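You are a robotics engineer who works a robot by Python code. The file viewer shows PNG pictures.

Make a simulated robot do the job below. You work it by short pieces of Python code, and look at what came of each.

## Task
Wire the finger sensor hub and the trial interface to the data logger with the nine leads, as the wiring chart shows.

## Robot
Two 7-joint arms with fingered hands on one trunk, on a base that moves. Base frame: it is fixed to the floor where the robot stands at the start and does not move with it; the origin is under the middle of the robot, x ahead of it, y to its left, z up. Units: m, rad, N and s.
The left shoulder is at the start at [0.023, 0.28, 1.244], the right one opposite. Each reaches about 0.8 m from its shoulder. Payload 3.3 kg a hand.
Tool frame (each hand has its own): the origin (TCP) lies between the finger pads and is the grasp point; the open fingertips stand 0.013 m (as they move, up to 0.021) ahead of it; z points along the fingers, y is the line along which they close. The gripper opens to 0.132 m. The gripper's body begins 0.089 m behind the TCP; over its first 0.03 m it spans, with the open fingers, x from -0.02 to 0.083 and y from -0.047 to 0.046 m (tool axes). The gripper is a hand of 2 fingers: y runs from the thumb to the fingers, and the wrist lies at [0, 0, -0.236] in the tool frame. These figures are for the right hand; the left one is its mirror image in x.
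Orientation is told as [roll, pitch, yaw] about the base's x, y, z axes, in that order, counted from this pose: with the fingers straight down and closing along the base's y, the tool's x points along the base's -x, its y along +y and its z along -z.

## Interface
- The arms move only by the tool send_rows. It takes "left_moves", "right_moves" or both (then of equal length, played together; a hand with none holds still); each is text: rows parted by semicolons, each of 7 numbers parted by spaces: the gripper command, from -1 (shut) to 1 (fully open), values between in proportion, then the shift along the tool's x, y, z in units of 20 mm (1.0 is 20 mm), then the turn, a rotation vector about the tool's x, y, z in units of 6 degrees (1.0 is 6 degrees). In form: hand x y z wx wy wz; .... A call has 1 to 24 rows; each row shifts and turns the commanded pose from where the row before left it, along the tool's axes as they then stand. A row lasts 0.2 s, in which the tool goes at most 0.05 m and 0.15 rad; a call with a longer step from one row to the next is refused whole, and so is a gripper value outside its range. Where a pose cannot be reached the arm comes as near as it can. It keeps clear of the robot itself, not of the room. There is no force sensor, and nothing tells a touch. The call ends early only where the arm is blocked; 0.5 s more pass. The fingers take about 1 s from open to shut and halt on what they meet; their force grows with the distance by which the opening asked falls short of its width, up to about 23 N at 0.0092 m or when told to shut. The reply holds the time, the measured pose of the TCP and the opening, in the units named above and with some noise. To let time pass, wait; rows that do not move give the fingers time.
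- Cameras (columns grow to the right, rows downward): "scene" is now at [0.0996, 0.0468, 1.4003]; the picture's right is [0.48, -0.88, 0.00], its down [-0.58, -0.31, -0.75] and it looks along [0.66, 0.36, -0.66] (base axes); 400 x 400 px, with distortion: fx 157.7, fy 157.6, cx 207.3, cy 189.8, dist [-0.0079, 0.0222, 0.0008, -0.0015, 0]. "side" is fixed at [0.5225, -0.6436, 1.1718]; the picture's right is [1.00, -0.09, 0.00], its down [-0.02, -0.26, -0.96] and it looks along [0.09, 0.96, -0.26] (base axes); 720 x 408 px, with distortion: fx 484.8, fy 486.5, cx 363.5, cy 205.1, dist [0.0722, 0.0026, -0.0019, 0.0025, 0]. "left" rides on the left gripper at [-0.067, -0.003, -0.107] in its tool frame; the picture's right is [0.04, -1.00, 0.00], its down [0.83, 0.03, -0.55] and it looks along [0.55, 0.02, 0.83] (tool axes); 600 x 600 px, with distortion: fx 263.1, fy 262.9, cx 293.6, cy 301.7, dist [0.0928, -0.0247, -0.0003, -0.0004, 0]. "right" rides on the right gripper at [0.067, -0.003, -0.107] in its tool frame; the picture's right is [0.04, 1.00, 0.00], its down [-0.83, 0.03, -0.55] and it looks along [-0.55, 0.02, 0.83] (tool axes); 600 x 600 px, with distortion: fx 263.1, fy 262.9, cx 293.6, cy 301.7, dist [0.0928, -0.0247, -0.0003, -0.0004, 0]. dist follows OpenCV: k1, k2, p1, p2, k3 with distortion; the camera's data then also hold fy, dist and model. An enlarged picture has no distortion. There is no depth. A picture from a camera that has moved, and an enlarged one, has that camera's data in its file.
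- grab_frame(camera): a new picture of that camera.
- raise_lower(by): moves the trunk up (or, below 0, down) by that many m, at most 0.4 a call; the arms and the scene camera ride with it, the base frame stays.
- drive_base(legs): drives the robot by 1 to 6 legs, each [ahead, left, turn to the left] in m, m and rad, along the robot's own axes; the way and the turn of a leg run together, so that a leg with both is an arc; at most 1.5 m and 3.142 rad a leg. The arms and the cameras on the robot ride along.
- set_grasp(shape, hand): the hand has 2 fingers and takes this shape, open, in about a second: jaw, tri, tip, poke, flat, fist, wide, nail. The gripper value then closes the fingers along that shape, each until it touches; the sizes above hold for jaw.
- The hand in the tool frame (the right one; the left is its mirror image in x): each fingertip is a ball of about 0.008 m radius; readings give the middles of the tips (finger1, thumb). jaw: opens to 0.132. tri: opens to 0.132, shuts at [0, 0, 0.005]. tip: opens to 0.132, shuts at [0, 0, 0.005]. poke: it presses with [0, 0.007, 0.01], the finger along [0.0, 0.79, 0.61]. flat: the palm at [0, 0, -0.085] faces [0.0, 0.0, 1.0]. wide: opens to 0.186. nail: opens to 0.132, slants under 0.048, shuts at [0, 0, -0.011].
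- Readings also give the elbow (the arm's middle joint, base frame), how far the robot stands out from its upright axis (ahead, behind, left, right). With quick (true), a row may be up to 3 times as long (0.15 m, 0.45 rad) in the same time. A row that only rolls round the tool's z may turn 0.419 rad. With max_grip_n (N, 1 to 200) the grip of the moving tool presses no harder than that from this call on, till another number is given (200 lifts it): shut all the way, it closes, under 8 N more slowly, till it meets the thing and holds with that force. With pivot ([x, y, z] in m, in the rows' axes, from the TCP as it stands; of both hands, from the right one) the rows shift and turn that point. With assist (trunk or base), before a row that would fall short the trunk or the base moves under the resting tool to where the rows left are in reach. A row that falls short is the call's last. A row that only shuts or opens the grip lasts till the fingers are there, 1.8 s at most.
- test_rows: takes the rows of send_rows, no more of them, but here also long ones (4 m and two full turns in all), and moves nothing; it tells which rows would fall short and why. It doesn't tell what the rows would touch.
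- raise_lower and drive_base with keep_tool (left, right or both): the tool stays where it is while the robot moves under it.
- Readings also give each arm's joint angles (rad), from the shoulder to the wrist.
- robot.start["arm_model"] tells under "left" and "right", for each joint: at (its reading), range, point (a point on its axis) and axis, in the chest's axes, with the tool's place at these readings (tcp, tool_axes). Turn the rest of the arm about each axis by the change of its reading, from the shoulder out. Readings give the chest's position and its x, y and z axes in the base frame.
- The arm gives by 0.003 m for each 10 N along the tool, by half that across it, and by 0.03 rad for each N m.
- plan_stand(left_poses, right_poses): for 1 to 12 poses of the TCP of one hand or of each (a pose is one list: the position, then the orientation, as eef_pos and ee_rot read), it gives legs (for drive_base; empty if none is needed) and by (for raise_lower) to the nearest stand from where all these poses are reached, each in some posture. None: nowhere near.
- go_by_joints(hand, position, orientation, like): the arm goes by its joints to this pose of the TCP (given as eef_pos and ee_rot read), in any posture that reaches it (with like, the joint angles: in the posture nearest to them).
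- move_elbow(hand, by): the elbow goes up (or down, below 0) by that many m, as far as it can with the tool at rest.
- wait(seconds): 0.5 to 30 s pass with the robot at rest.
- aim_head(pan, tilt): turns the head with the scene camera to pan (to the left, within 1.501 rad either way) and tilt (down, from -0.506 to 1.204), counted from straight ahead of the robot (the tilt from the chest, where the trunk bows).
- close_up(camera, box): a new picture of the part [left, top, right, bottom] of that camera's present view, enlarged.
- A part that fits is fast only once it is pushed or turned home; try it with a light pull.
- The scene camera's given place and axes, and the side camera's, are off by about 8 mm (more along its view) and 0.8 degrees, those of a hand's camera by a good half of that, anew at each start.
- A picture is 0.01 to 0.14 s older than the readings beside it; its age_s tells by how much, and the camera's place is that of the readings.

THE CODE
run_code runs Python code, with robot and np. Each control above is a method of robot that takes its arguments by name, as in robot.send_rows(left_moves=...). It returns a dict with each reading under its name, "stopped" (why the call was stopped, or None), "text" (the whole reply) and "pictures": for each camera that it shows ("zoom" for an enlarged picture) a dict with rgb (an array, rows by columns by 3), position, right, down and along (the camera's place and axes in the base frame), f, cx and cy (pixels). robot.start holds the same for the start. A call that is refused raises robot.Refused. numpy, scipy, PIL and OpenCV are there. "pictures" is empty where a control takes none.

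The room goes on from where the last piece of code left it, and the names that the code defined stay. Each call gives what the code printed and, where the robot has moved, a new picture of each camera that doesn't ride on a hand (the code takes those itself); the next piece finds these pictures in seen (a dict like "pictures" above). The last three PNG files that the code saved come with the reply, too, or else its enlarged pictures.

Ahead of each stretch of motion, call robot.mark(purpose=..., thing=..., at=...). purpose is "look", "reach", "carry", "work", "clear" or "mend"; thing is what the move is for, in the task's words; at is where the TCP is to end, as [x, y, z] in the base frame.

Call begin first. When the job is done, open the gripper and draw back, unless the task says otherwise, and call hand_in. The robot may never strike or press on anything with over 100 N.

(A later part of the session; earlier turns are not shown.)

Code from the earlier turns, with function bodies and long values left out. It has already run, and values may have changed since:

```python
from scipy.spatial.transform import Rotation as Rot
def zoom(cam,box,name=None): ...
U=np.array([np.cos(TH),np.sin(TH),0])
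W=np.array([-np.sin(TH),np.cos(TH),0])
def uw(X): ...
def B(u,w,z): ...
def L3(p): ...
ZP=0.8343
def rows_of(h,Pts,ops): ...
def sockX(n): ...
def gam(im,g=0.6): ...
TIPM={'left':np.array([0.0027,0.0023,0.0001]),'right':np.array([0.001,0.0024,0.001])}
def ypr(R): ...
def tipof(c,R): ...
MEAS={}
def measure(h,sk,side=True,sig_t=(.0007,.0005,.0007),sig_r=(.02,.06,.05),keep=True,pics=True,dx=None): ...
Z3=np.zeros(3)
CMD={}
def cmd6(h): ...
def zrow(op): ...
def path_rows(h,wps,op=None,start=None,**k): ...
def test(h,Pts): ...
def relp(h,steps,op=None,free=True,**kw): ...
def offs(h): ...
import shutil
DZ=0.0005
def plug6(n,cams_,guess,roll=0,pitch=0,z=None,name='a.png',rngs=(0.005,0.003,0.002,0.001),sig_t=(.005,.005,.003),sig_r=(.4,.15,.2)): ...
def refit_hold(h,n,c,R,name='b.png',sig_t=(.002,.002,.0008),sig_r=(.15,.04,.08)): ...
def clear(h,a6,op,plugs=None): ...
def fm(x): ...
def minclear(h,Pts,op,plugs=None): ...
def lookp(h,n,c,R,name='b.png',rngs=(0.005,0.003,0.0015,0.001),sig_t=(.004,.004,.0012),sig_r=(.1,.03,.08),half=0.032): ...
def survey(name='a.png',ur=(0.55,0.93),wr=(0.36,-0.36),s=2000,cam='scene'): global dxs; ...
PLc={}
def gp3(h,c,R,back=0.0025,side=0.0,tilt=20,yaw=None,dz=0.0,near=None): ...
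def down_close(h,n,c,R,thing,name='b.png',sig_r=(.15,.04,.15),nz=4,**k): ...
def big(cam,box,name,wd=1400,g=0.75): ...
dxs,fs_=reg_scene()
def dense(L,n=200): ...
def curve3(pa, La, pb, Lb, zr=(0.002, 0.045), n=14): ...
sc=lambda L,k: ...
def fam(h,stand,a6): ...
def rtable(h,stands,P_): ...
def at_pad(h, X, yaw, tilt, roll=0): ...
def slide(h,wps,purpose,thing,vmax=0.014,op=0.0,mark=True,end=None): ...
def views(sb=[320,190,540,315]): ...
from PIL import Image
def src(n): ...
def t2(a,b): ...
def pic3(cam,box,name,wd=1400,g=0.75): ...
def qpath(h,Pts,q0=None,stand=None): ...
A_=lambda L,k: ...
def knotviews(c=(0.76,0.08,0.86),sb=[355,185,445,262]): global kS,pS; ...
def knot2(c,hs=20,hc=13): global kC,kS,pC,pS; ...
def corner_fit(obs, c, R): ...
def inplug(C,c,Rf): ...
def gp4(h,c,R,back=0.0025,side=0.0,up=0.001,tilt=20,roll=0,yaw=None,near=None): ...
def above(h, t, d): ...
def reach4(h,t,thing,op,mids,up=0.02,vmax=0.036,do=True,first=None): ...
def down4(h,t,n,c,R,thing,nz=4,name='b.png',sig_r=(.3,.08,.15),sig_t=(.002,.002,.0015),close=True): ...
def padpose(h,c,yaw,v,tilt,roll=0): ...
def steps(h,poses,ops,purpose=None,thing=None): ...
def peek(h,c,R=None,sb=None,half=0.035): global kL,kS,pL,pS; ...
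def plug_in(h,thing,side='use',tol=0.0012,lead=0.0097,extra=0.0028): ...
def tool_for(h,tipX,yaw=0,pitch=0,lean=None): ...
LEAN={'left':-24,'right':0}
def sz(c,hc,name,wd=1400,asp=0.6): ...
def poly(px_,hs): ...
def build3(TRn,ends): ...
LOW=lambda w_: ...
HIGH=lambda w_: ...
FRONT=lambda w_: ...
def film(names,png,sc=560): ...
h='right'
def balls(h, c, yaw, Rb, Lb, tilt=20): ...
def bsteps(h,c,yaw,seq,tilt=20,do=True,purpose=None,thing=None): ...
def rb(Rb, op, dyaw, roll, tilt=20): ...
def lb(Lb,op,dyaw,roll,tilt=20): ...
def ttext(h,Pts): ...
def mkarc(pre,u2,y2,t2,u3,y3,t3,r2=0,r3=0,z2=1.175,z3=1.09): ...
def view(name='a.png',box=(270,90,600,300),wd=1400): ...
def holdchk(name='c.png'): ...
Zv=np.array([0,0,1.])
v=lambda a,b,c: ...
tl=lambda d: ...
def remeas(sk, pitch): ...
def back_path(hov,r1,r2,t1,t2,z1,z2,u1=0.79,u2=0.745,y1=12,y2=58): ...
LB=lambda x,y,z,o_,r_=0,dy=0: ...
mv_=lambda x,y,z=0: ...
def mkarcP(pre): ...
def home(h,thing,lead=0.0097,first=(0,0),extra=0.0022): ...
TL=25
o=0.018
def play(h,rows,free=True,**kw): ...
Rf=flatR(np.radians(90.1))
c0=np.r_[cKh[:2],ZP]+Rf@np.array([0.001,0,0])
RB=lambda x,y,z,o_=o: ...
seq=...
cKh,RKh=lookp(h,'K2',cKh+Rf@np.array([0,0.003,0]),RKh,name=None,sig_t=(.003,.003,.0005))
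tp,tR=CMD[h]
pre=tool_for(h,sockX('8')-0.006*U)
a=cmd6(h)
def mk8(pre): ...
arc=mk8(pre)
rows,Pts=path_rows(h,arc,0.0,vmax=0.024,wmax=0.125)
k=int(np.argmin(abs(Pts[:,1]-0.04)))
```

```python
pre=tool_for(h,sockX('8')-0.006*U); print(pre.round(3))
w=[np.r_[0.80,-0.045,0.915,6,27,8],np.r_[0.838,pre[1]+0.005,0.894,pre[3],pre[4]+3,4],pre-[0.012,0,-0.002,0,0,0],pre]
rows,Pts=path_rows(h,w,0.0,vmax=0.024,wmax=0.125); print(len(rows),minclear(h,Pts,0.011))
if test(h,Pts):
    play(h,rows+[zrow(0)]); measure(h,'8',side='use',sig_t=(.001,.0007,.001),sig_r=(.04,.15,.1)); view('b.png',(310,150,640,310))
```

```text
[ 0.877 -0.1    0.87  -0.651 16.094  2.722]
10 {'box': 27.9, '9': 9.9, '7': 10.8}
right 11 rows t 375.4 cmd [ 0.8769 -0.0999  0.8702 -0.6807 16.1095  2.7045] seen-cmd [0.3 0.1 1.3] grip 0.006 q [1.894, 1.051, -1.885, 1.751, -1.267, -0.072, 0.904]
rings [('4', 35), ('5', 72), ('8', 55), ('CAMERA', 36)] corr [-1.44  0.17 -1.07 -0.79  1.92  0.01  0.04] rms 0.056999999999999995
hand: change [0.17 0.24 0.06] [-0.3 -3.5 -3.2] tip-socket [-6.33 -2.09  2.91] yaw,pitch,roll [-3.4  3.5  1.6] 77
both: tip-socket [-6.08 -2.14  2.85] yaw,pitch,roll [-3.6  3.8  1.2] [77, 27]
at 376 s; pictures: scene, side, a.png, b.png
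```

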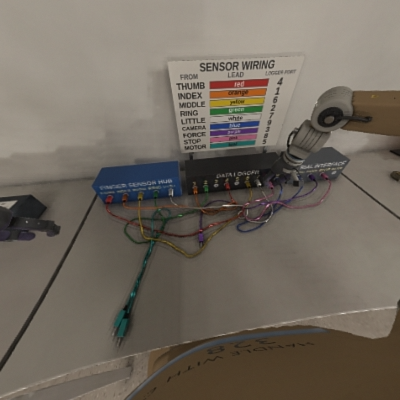

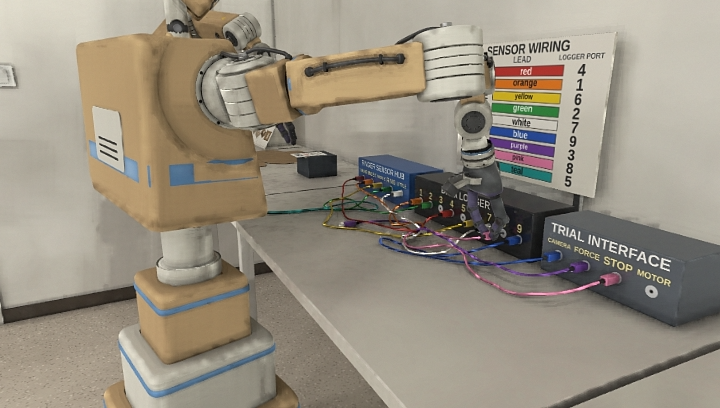

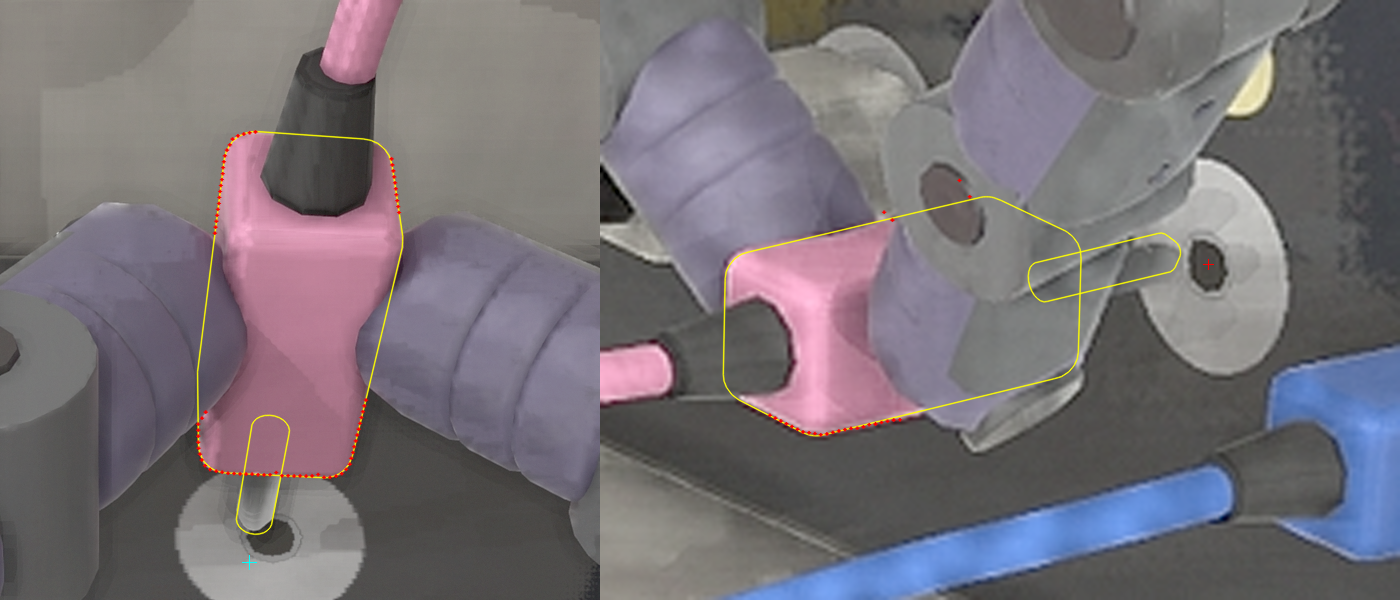

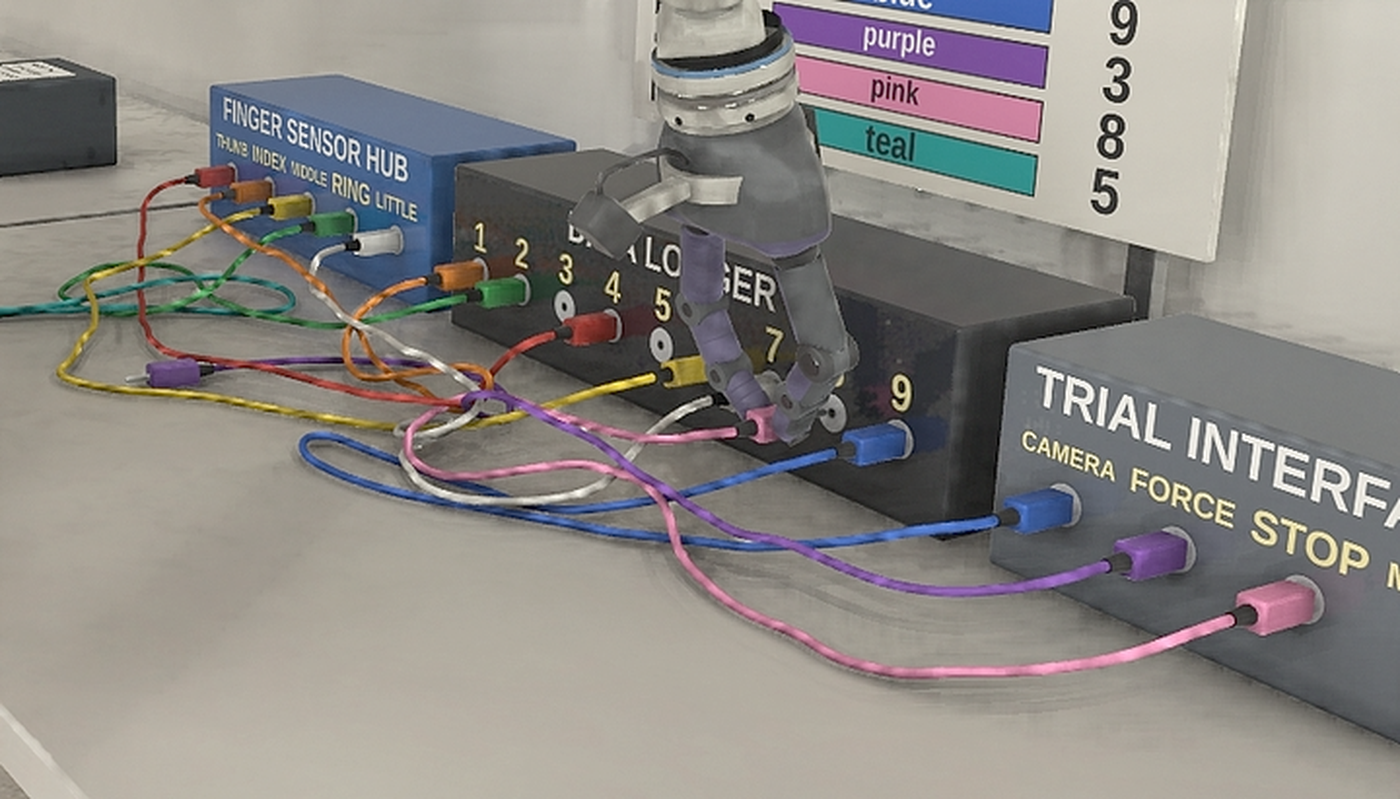

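```python
def align2(h,thing,gap=0.0018,dz=0.0003):
    m=MEAS[h]; w_=np.array([0,0,-np.radians(ypr(m['R'])[0])]) if abs(ypr(m['R'])[0])>2.2 else Z3*0
    tip=m['tp']+Rot.from_rotvec(w_).as_matrix()@(tipof(m['c'],m['R'])-m['tp']); d=sockX(m['sk'])-gap*U-tip+[0,0,dz]; print('align',(uw(d)*1000).round(1),np.degrees(w_).round(1))
    relp(h,[(d*0.6,w_*0.6),(d*0.4,w_*0.4),(Z3,)]); measure(h,m['sk'],side='use',sig_t=(.001,.0007,.001),sig_r=(.04,.12,.1))
    Image.fromarray(gam(zoom(h,[254,290,354,390])['rgb'],0.7)).save('b.png')
align2(h,'pink lead')
```

```text
align [ 4.5  0.2 -2.6] [0.  0.  3.6]
right 3 rows t 376.2 cmd [ 0.8813 -0.0997  0.8672  2.8525 16.046   2.7299] seen-cmd [-0.3 -0.1 -1.4] grip 0.006 q [1.881, 1.049, -1.888, 1.716, -1.241, -0.051, 0.812]
rings [('4', 45), ('5', 72), ('8', 54), ('CAMERA', 32)] corr [-0.38  0.54 -0.3  -1.05  0.32 -0.85  0.04] rms 0.063
hand: change [-0.12 -0.02  0.11] [ 0.2  0.5 -0.2] tip-socket [-2.2   0.19 -1.37] yaw,pitch,roll [-0.2  3.2  1.5] 78
both: tip-socket [-2.1   0.22 -1.43] yaw,pitch,roll [-0.1  3.3  1.5] [78, 36]
at 376 s; pictures: scene, side, a.png, b.png
```

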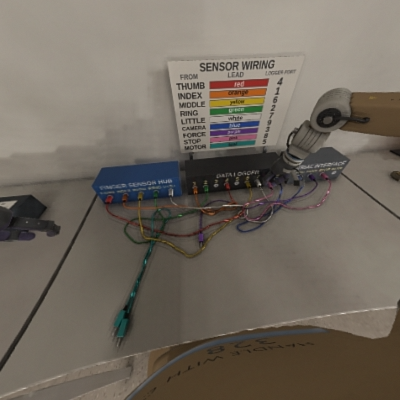

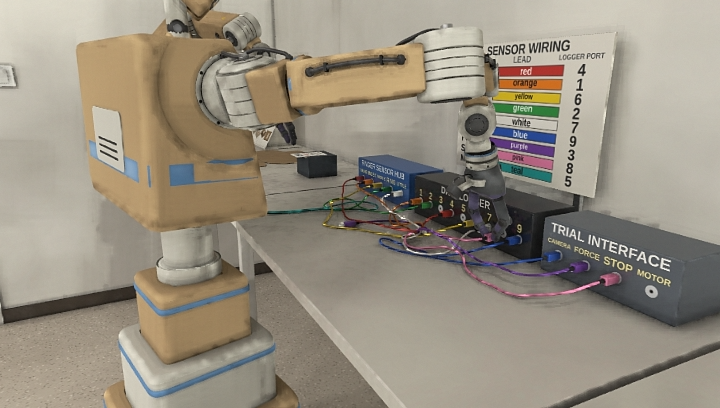

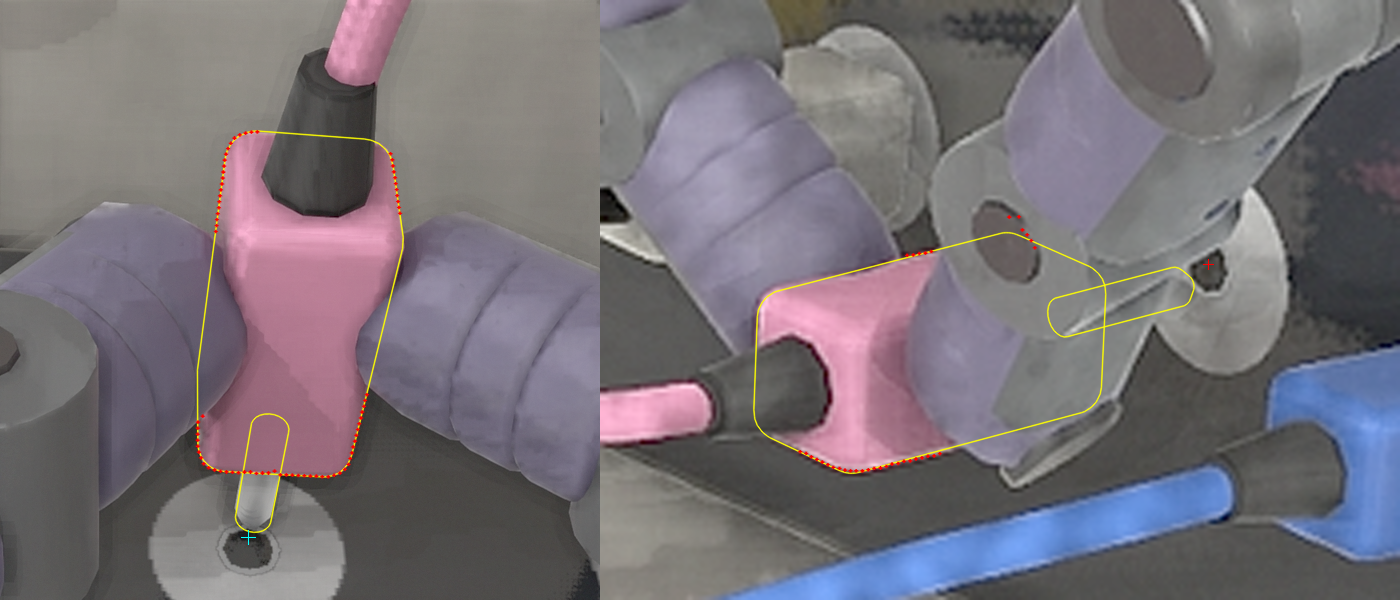

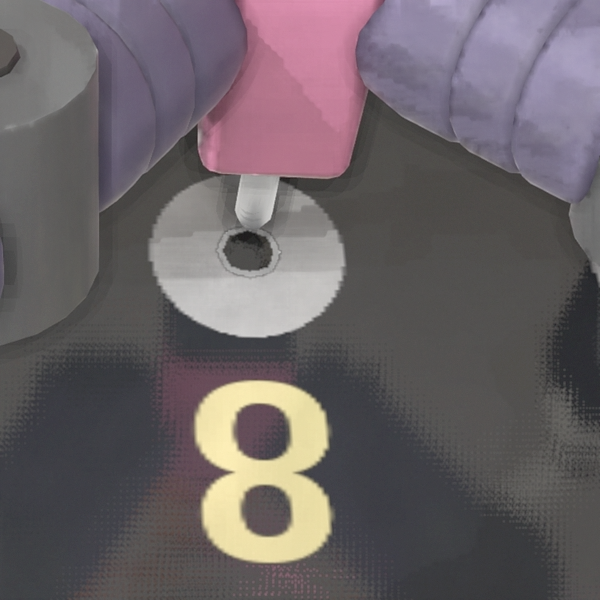

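```python
robot.mark(purpose='work',thing='pink lead',at=L3(CMD[h][0]+0.0156*U+0.003*Zv))
relp(h,[(v(0.8,-0.2,1.7),),(v(2.2,0,0.1),),(v(2.8,0,0.4),),(v(2.2,0,1.0),),(Z3,)],free=False)
m=measure(h,'8',side='use',sig_t=(.002,.001,.001),sig_r=(.04,.12,.1)); shutil.copy('a.png','c.png'); o_=offs(h)
if o_[0]>0.004 and np.hypot(o_[1],o_[2]-DZ)<0.0012: print(home(h,'pink lead'))
```

```text
right 5 rows t 377.8 cmd [ 0.8893 -0.0999  0.8704  2.8525 16.046   2.7299] seen-cmd [-1.8  1.  -0.4] grip 0.0059 q [1.885, 1.031, -1.885, 1.677, -1.248, -0.037, 0.794]
rings [('4', 37), ('5', 72), ('6', 48), ('8', 38)] corr [-1.64 -0.49 -1.07 -0.87  0.5   1.17  0.04] rms 0.075
hand: change [-0.32  0.06  0.06] [0.1 2.8 0.8] tip-socket [ 3.48 -0.02  0.9 ] yaw,pitch,roll [0.7 0.4 1.5] 75
both: tip-socket [ 3.51 -0.01  0.78] yaw,pitch,roll [0.7 0.2 1.5] [76, 34]
at 378 s; pictures: scene, side, a.png, c.png
```

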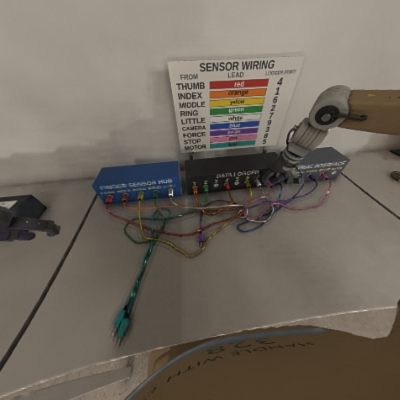

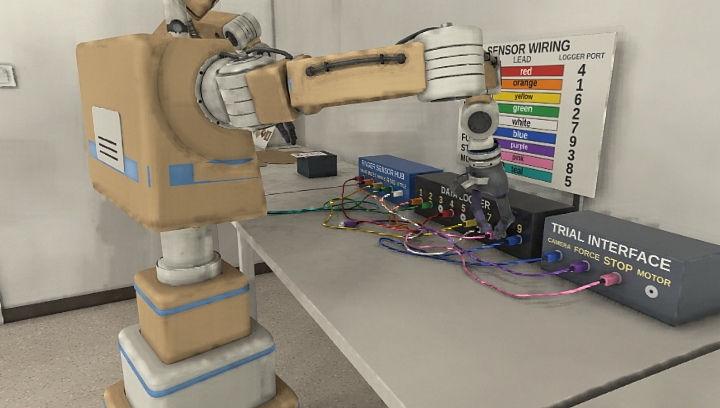

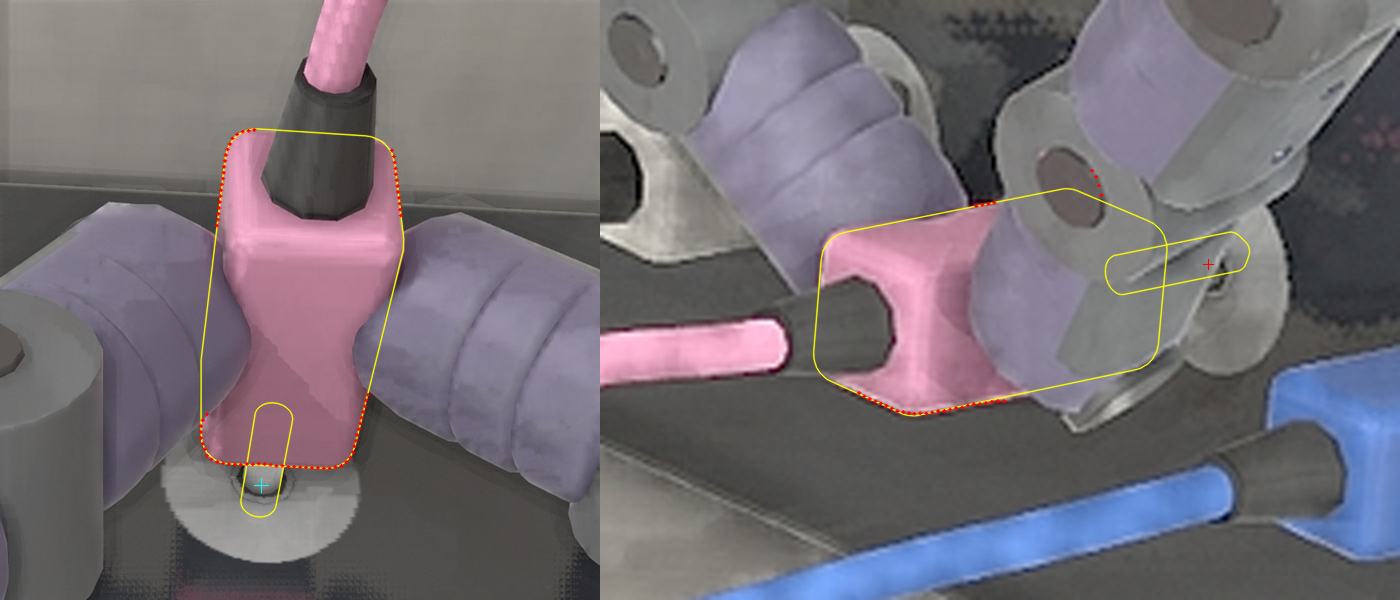

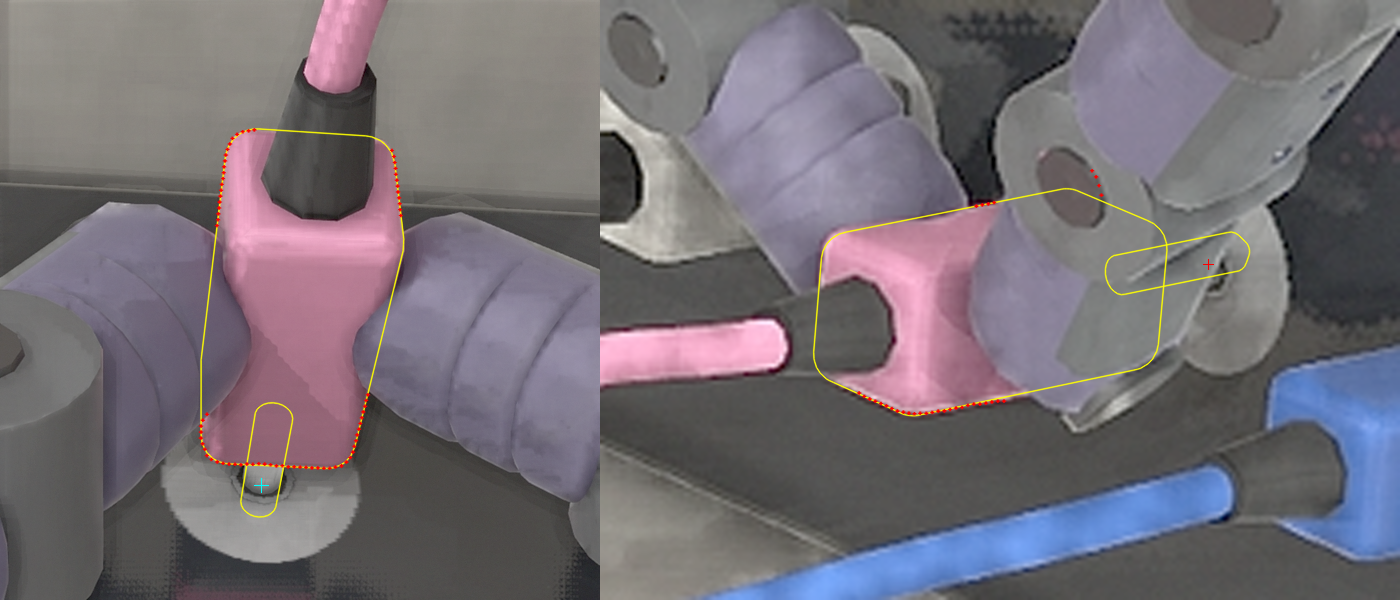

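```python
print(home(h,'pink lead',lead=0.0076,first=(0.3,-0.3),extra=0.0045))
```

```text
right 6 rows t 379.1 cmd [ 0.9069 -0.0996  0.8701  2.8525 16.046   2.7299] seen-cmd [-8.4 -0.5 -1.1] grip 0.0057 q [1.869, 0.986, -1.888, 1.578, -1.239, -0.005, 0.742]
rings [('5', 72), ('6', 46)] corr [-1.15  0.04 -0.98 -0.09  1.46 -0.1   0.02] rms 0.051000000000000004
hand: change [-1.43  0.43  0.46] [-0.4 -1.7 -0.5] tip-socket [13.46  0.09  0.8 ] yaw,pitch,roll [0.4 1.3 1. ] 75
both: tip-socket [13.55  0.07  0.72] yaw,pitch,roll [0.3 1.3 0.8] [75, 33]
right 3 rows t 380.2 cmd [ 0.8948 -0.0996  0.8701  2.8525 16.046   2.7299] seen-cmd [ 2.  -0.6 -1.3] grip 0.0056 q [1.876, 1.016, -1.878, 1.641, -1.241, -0.037, 0.775]
rings [('5', 72), ('6', 46)] corr [-1.07  0.12 -1.57 -0.27  1.56 -0.98  0.02] rms 0.063
hand: change [ 1.36 -0.29 -0.15] [-0.2  1.7 -0.1] tip-socket [13.33  0.13  0.63] yaw,pitch,roll [0.  0.4 0.7] 74
both: tip-socket [13.57  0.14  0.55] yaw,pitch,roll [-0.   0.7  0.6] [75, 32]
right 2 rows t 381.5 cmd [ 0.8944 -0.0998  0.8699  2.8577 16.0425  2.7221] seen-cmd [-1.  -0.6 -0.5] grip 0.0193 q [1.876, 1.019, -1.878, 1.644, -1.244, -0.033, 0.775]
seated 8 centre-socket [-14.49   0.38   0.47] ypr [-1.   0.5  1.2] 136
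seated 8 ['side'] [-14.85   0.     0.14] ypr [ 0.2 -0.7  4.4] [73]
True
at 382 s; pictures: scene, side, a.png, b.png
```

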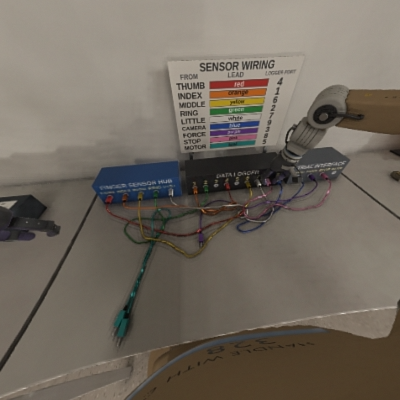

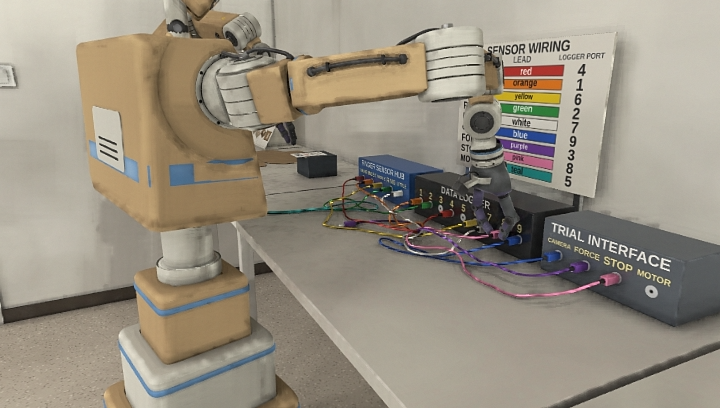

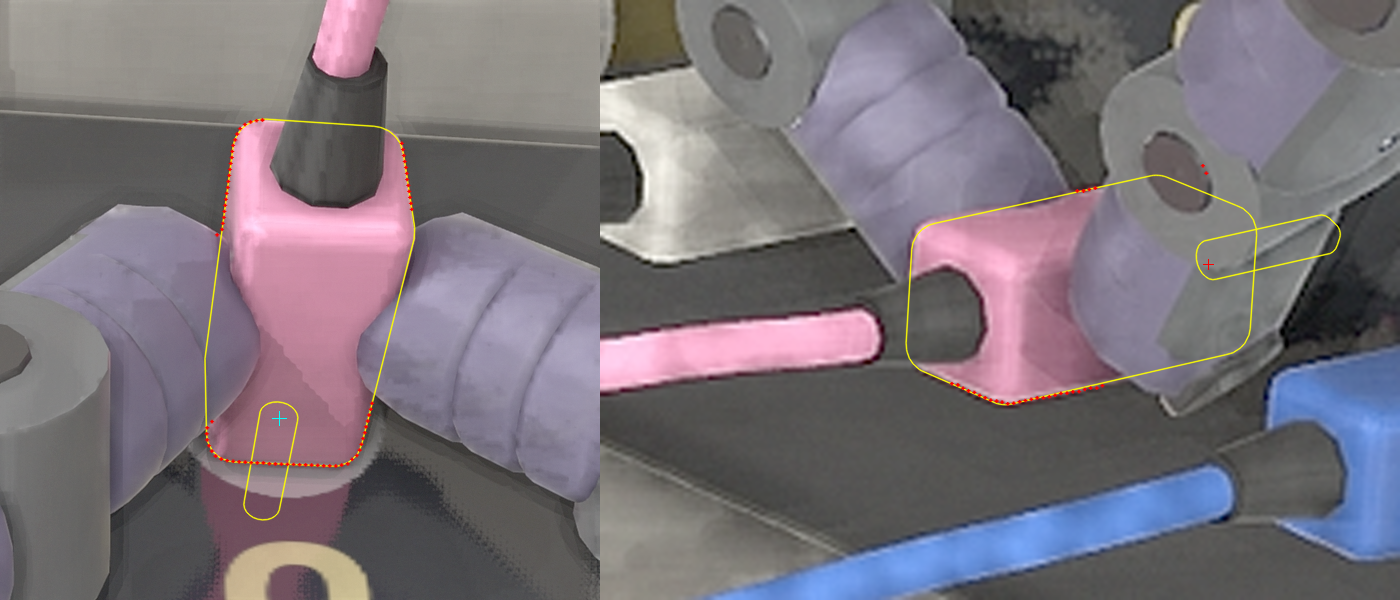

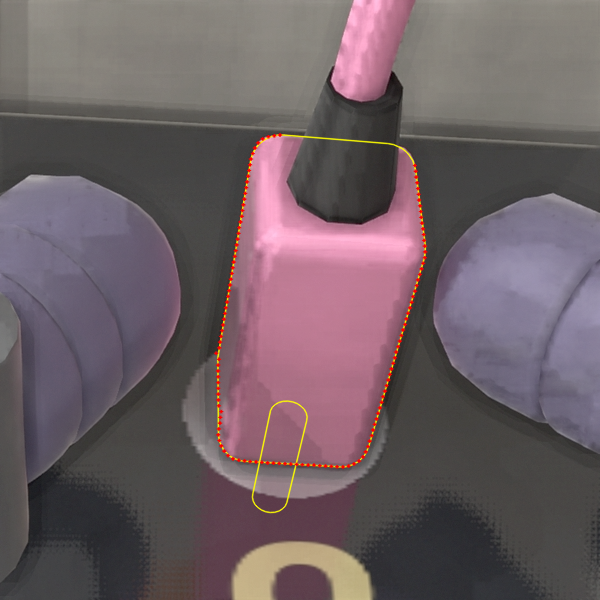

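```python
survey('c.png',ur=(0.48,0.93),wr=(0.56,-0.36),s=1700)
knot2((0.77,0.13,0.836),hs=45,hc=28)
```

```text
scene reg 4 [-0.2  0.7 -0.3 -1.5  0.6 -0.5]
at 382 s; pictures: c.png, a.png, b.png
```

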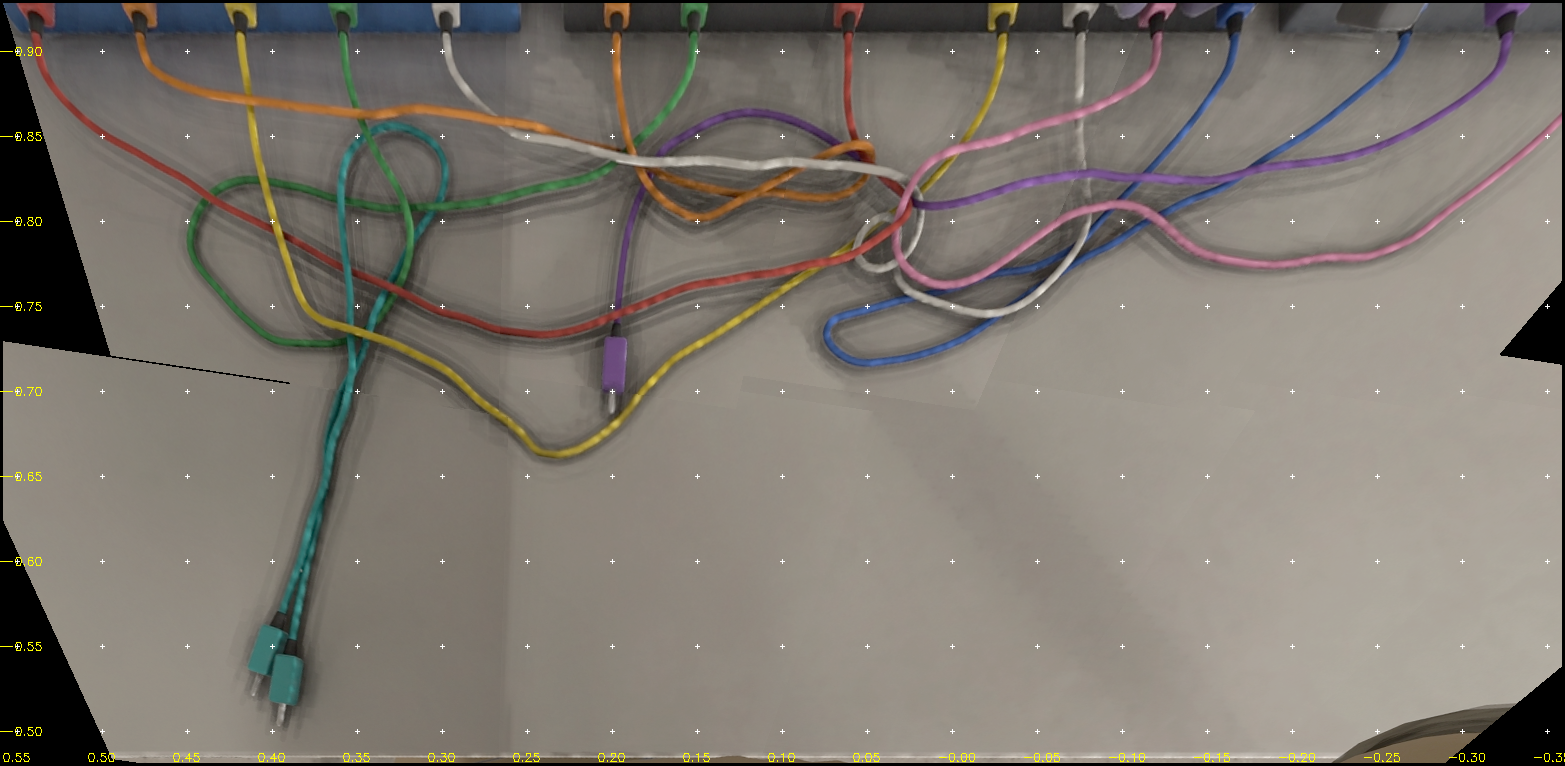

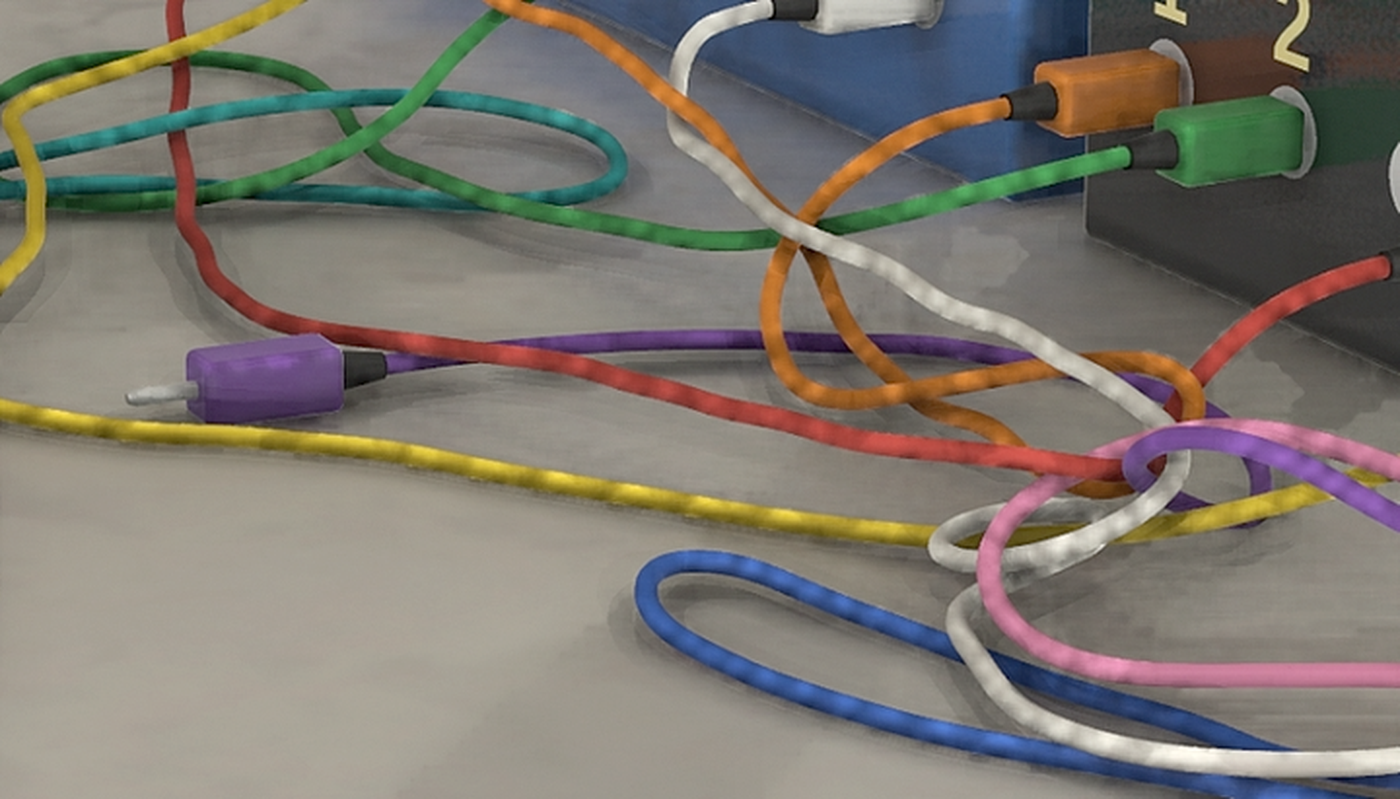

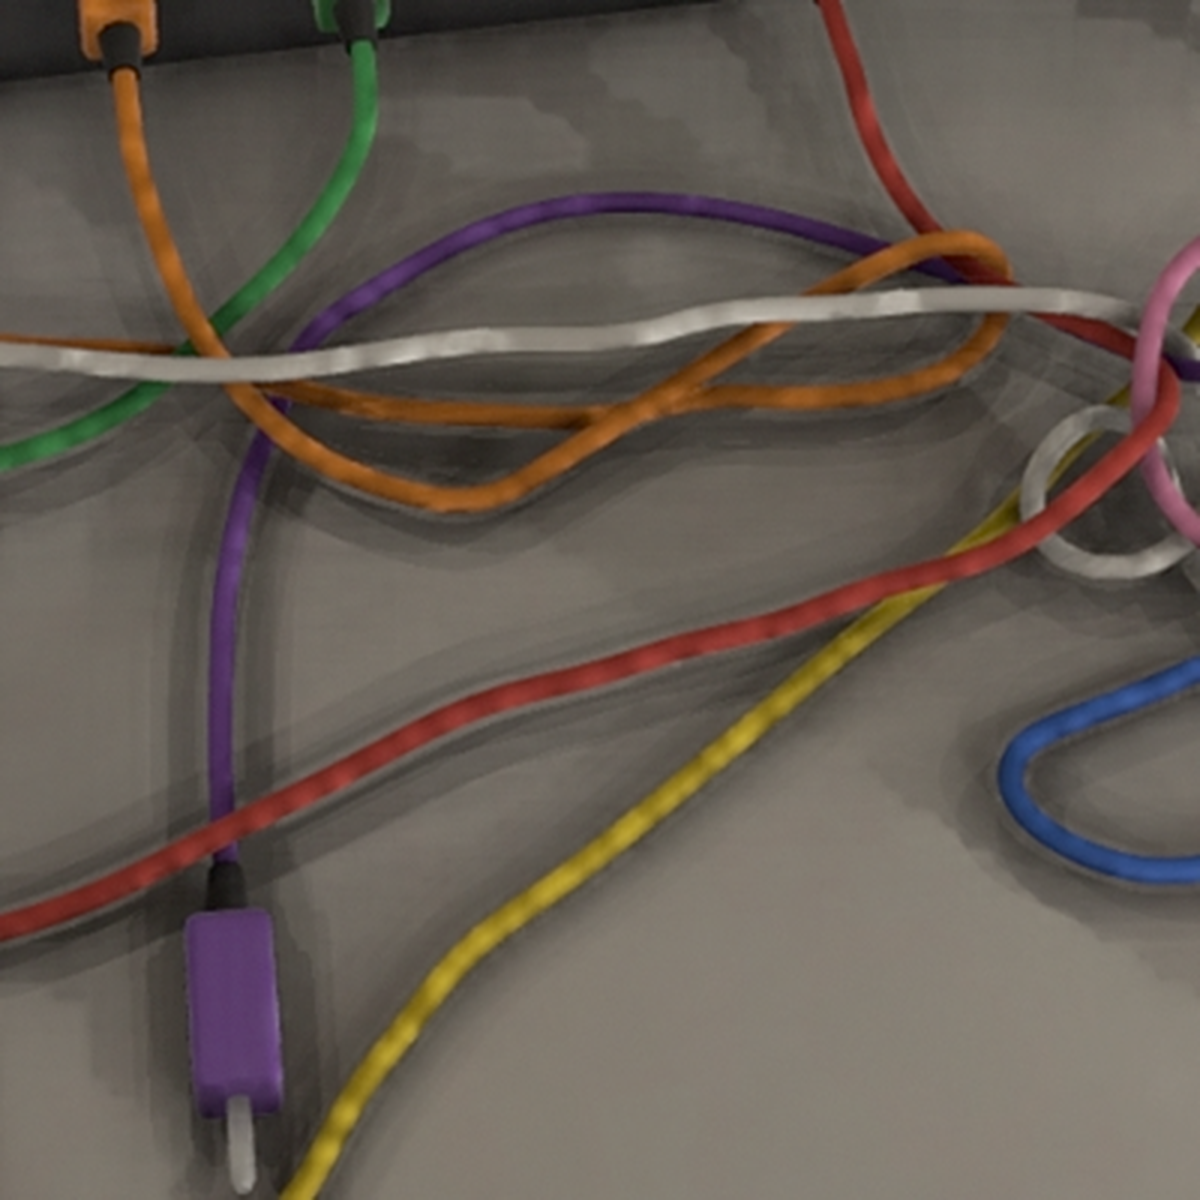

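```python
PLc['P2']=plug6('P2',[('scene',dxs),('side',None)],(0.714,0.199,178),name='c.png'); c2,R2=PLc['P2']; y2=ypr(R2)[0]%360
TL=24; o=0.022; a=cmd6(h)
hov=balls(h,c2,y2,*rb((-3,-19,22),o,0,0,tilt=TL),tilt=TL)[0]
w=[a+[-0.009,0,0.028,0,1,0],np.r_[0.82,-0.03,0.935,35,24,6],np.r_[0.75,0.11,0.93,105,24,3],np.r_[hov[0]+0.002,hov[1]-0.01,hov[2]+0.03,hov[3]-14,TL,0],hov]
rows,Pts=path_rows(h,w,o,vmax=0.036,wmax=0.14); print(len(rows),minclear(h,Pts[1:],0.02),ttext(h,Pts)[:150]); qpath(h,Pts[::2])
print(max(np.linalg.norm([float(x) for x in r_.split()[4:]])*6 for r_ in rows))
```

```text
P2 [0.7139 0.1989 0.8313] dz -0.3 ypr [177.   -0.1  -1. ] [150, 150]
24 {'box': 20.1, '8': 17.4} every row is in reach
right fingertips at the last pose, as now bent (base frame): [[0.593, 0.44, 0.849], [0.581, 0.474, 0.849]]
[ 0.894 -0.1    0.87   2.858 16.042  2.722] e 0.0 q [ 1.87  1.   -1.88  1.63 -1.24 -0.03  0.77] m 0.22 elbow [ 0.65 -0.24  1.18]
[ 0.87  -0.09   0.914  7.115 19.025  3.363] e 0.0 q [ 2.03  1.09 -1.89  1.83 -1.3  -0.01  0.81] m 0.17 elbow [ 0.63 -0.26  1.2 ]
[ 0.84  -0.057  0.93  22.546 22.709  5.26 ] e 0.0 q [ 2.04  1.18 -1.81  2.01 -1.27  0.04  0.64] m 0.2 elbow [ 0.61 -0.28  1.19]
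[ 0.815 -0.023  0.935 38.428 24.     5.983] e 0.0 q [ 2.    1.19 -1.76  2.06 -1.23  0.13  0.44] m 0.23 elbow [ 0.61 -0.28  1.19]
[ 0.795  0.011  0.935 54.412 24.     5.574] e 0.0 q [ 1.99  1.13 -1.75  2.07 -1.2   0.22  0.25] m 0.26 elbow [ 0.63 -0.27  1.19]
[ 0.778  0.045  0.934 70.385 24.     4.841] e 0.0 q [ 1.97  1.03 -1.76  2.04 -1.17  0.3   0.06] m 0.3 elbow [ 0.64 -0.25  1.2 ]
[ 0.764  0.077  0.932 86.351 24.     3.977] e 0.0 q [ 1.97  0.92 -1.78  1.99 -1.14  0.38 -0.14] m 0.32 elbow [ 0.66 -0.22  1.21]
[  0.752   0.106   0.93  102.318  24.      3.129] e 0.0 q [ 1.97  0.78 -1.81  1.91 -1.12  0.46 -0.35] m 0.34 elbow [ 0.68 -0.19  1.22]
[  0.741   0.132   0.926 118.284  24.      2.26 ] e 0.0 q [ 1.97  0.64 -1.85  1.81 -1.11  0.55 -0.58] m 0.36 elbow [ 0.7  -0.15  1.22]
[  0.732   0.156   0.915 134.241  24.      1.236] e 0.0 q [ 1.96  0.49 -1.9   1.7  -1.1   0.62 -0.83] m 0.37 elbow [ 0.71 -0.11  1.23]
[  0.724   0.178   0.9   150.205  24.      0.336] e 0.0 q [ 1.94  0.32 -1.96  1.56 -1.1   0.7  -1.09] m 0.37 elbow [ 0.72 -0.06  1.23]
[  0.72    0.194   0.879 166.189  24.      0.   ] e 0.0 q [ 1.92  0.13 -2.06  1.39 -1.11  0.79 -1.39] m 0.36 elbow [ 0.71 -0.01  1.22]
[  0.718   0.202   0.854 176.982  24.      0.   ] e 0.0 q [ 1.88  0.   -2.14  1.26 -1.11  0.84 -1.61] m 0.35 elbow [0.71 0.03 1.21]
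8.322592927687861
at 382 s; pictures: scene, side, c.png
```

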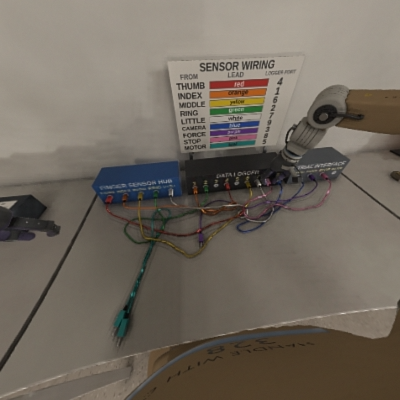

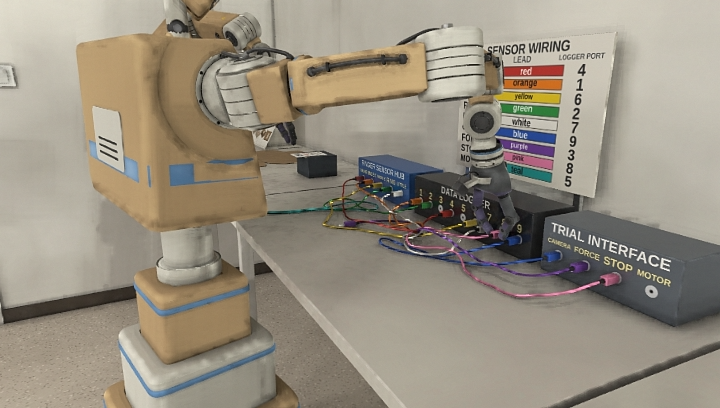

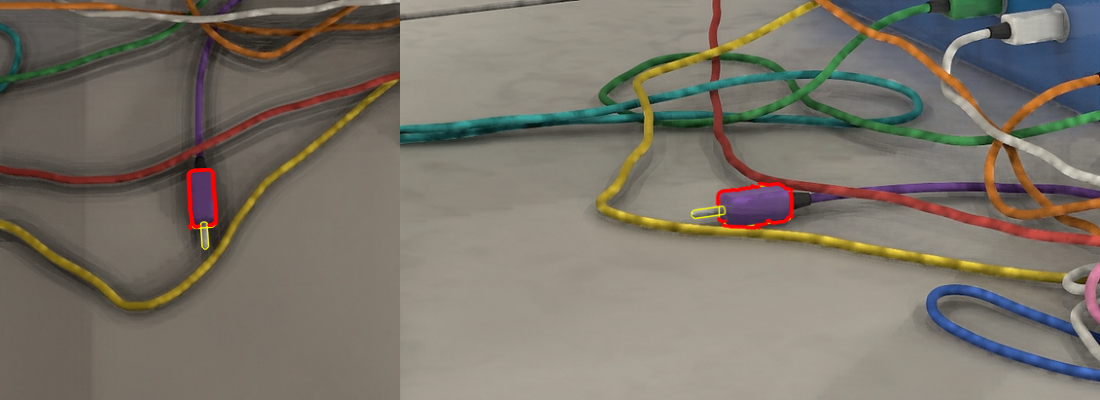

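```python
robot.mark(purpose='reach',thing='purple lead',at=L3(B(*padpose(h,c2,y2,(-3,0,0),TL)[:3]))); play(h,rows); play(h,[zrow(o)]) if False else None
c2h,R2h=lookp(h,'P2',c2,R2,name='c.png',sig_t=(.003,.003,.0005))
```

```text
right 24 rows t 386.9 cmd [  0.718    0.2027   0.854  176.9666  23.9732  -0.0107] seen-cmd [-1.   3.3 -0. ] grip 0.0221 q [1.927, 0.005, -2.211, 1.33, -0.983, 0.864, -1.51]
plug [0.7165 0.1942 0.8309] moved [ 2.6 -4.7 -0.4] dz -0.7 ypr [177.   -0.3   1.6] 137
at 387 s; pictures: scene, side, c.png
```

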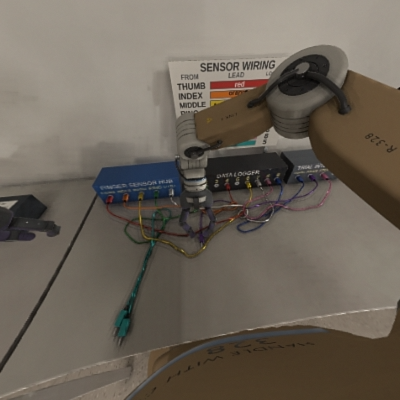

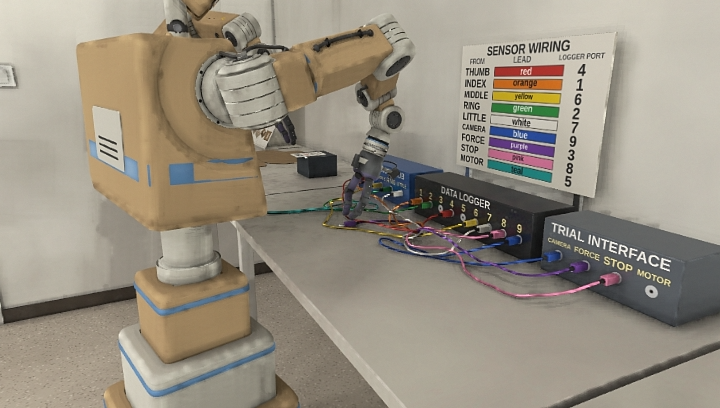

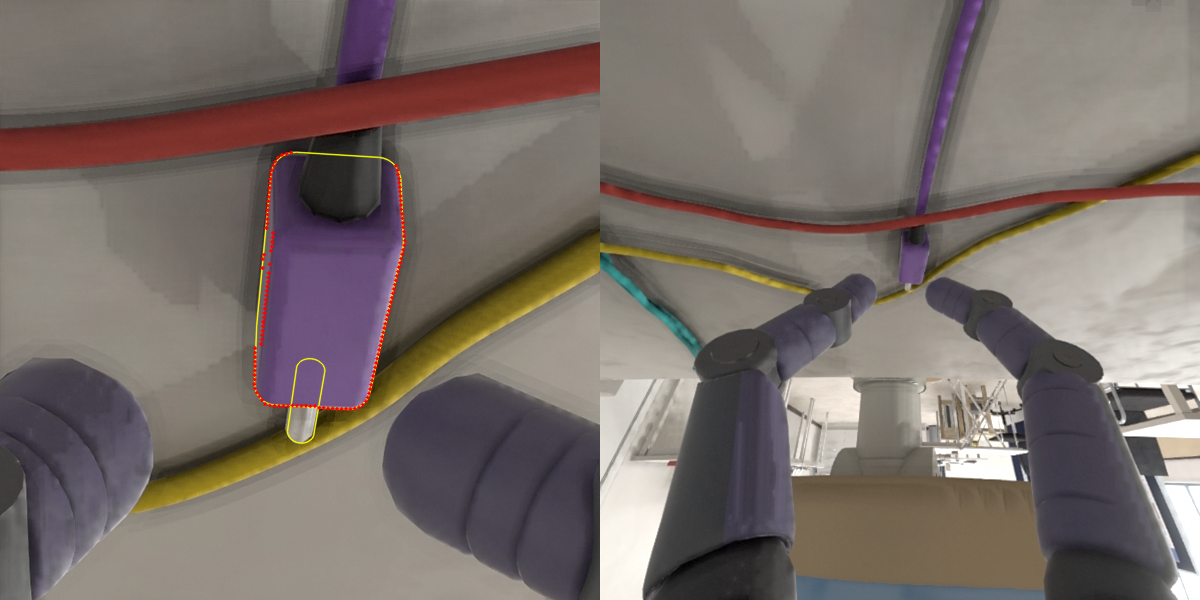

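```python
c0=np.r_[c2h[:2],ZP]+0.0012*W-0.0005*U
seq=[lb((-3.5,19,12),o,0,0,tilt=TL),lb((-3.5,19,4),o,0,0,tilt=TL),lb((-3.5,19,1.9),o,0,0,tilt=TL)]
ps=np.array([balls(h,c0,177,*s,tilt=TL)[0] for s in seq])
play(h,rows_of(h,np.vstack([cmd6(h),ps]),[o]*3)+[zrow(o)]+[zrow(0)]*3)
print(refit_hold(h,'P2',c0-[0,0,0.001],R2h,name='c.png'))
for ln in (0,3,6):
    t_=tool_for(h,sockX('3')+0.0135*U,lean=ln); print(ln,t_.round(3),clear(h,t_,0.011),clear(h,t_,0.019))
```

```text
right 7 rows t 388.9 cmd [  0.7211   0.1988   0.8341 177.0067  23.996   -0.015 ] seen-cmd [0.9 1.9 0.6] grip 0.0097 q [1.885, 0.005, -2.241, 1.306, -0.962, 0.843, -1.531]
held P2 ypr [176.2   0.5   0.2] dz -1.55 pad in plug frame [-3.7  0.8  1.7] 66
True
0 [ 0.895  0.112  0.868  0.771 23.494  0.057] {'box': 9.4, '2': 4.2, '4': 7.9} {'box': 9.3, '2': 1.7, '4': 4.7}
3 [ 0.895  0.112  0.868 -0.533 23.5    3.329] {'box': 9.4, '2': 5.7, '4': 6.8} {'box': 9.3, '2': 3.0, '4': 3.4}
6 [ 0.895  0.111  0.868 -1.836 23.438  6.599] {'box': 9.4, '2': 7.2, '4': 5.5} {'box': 9.3, '2': 4.4, '4': 2.1}
at 389 s; pictures: scene, side, c.png
```

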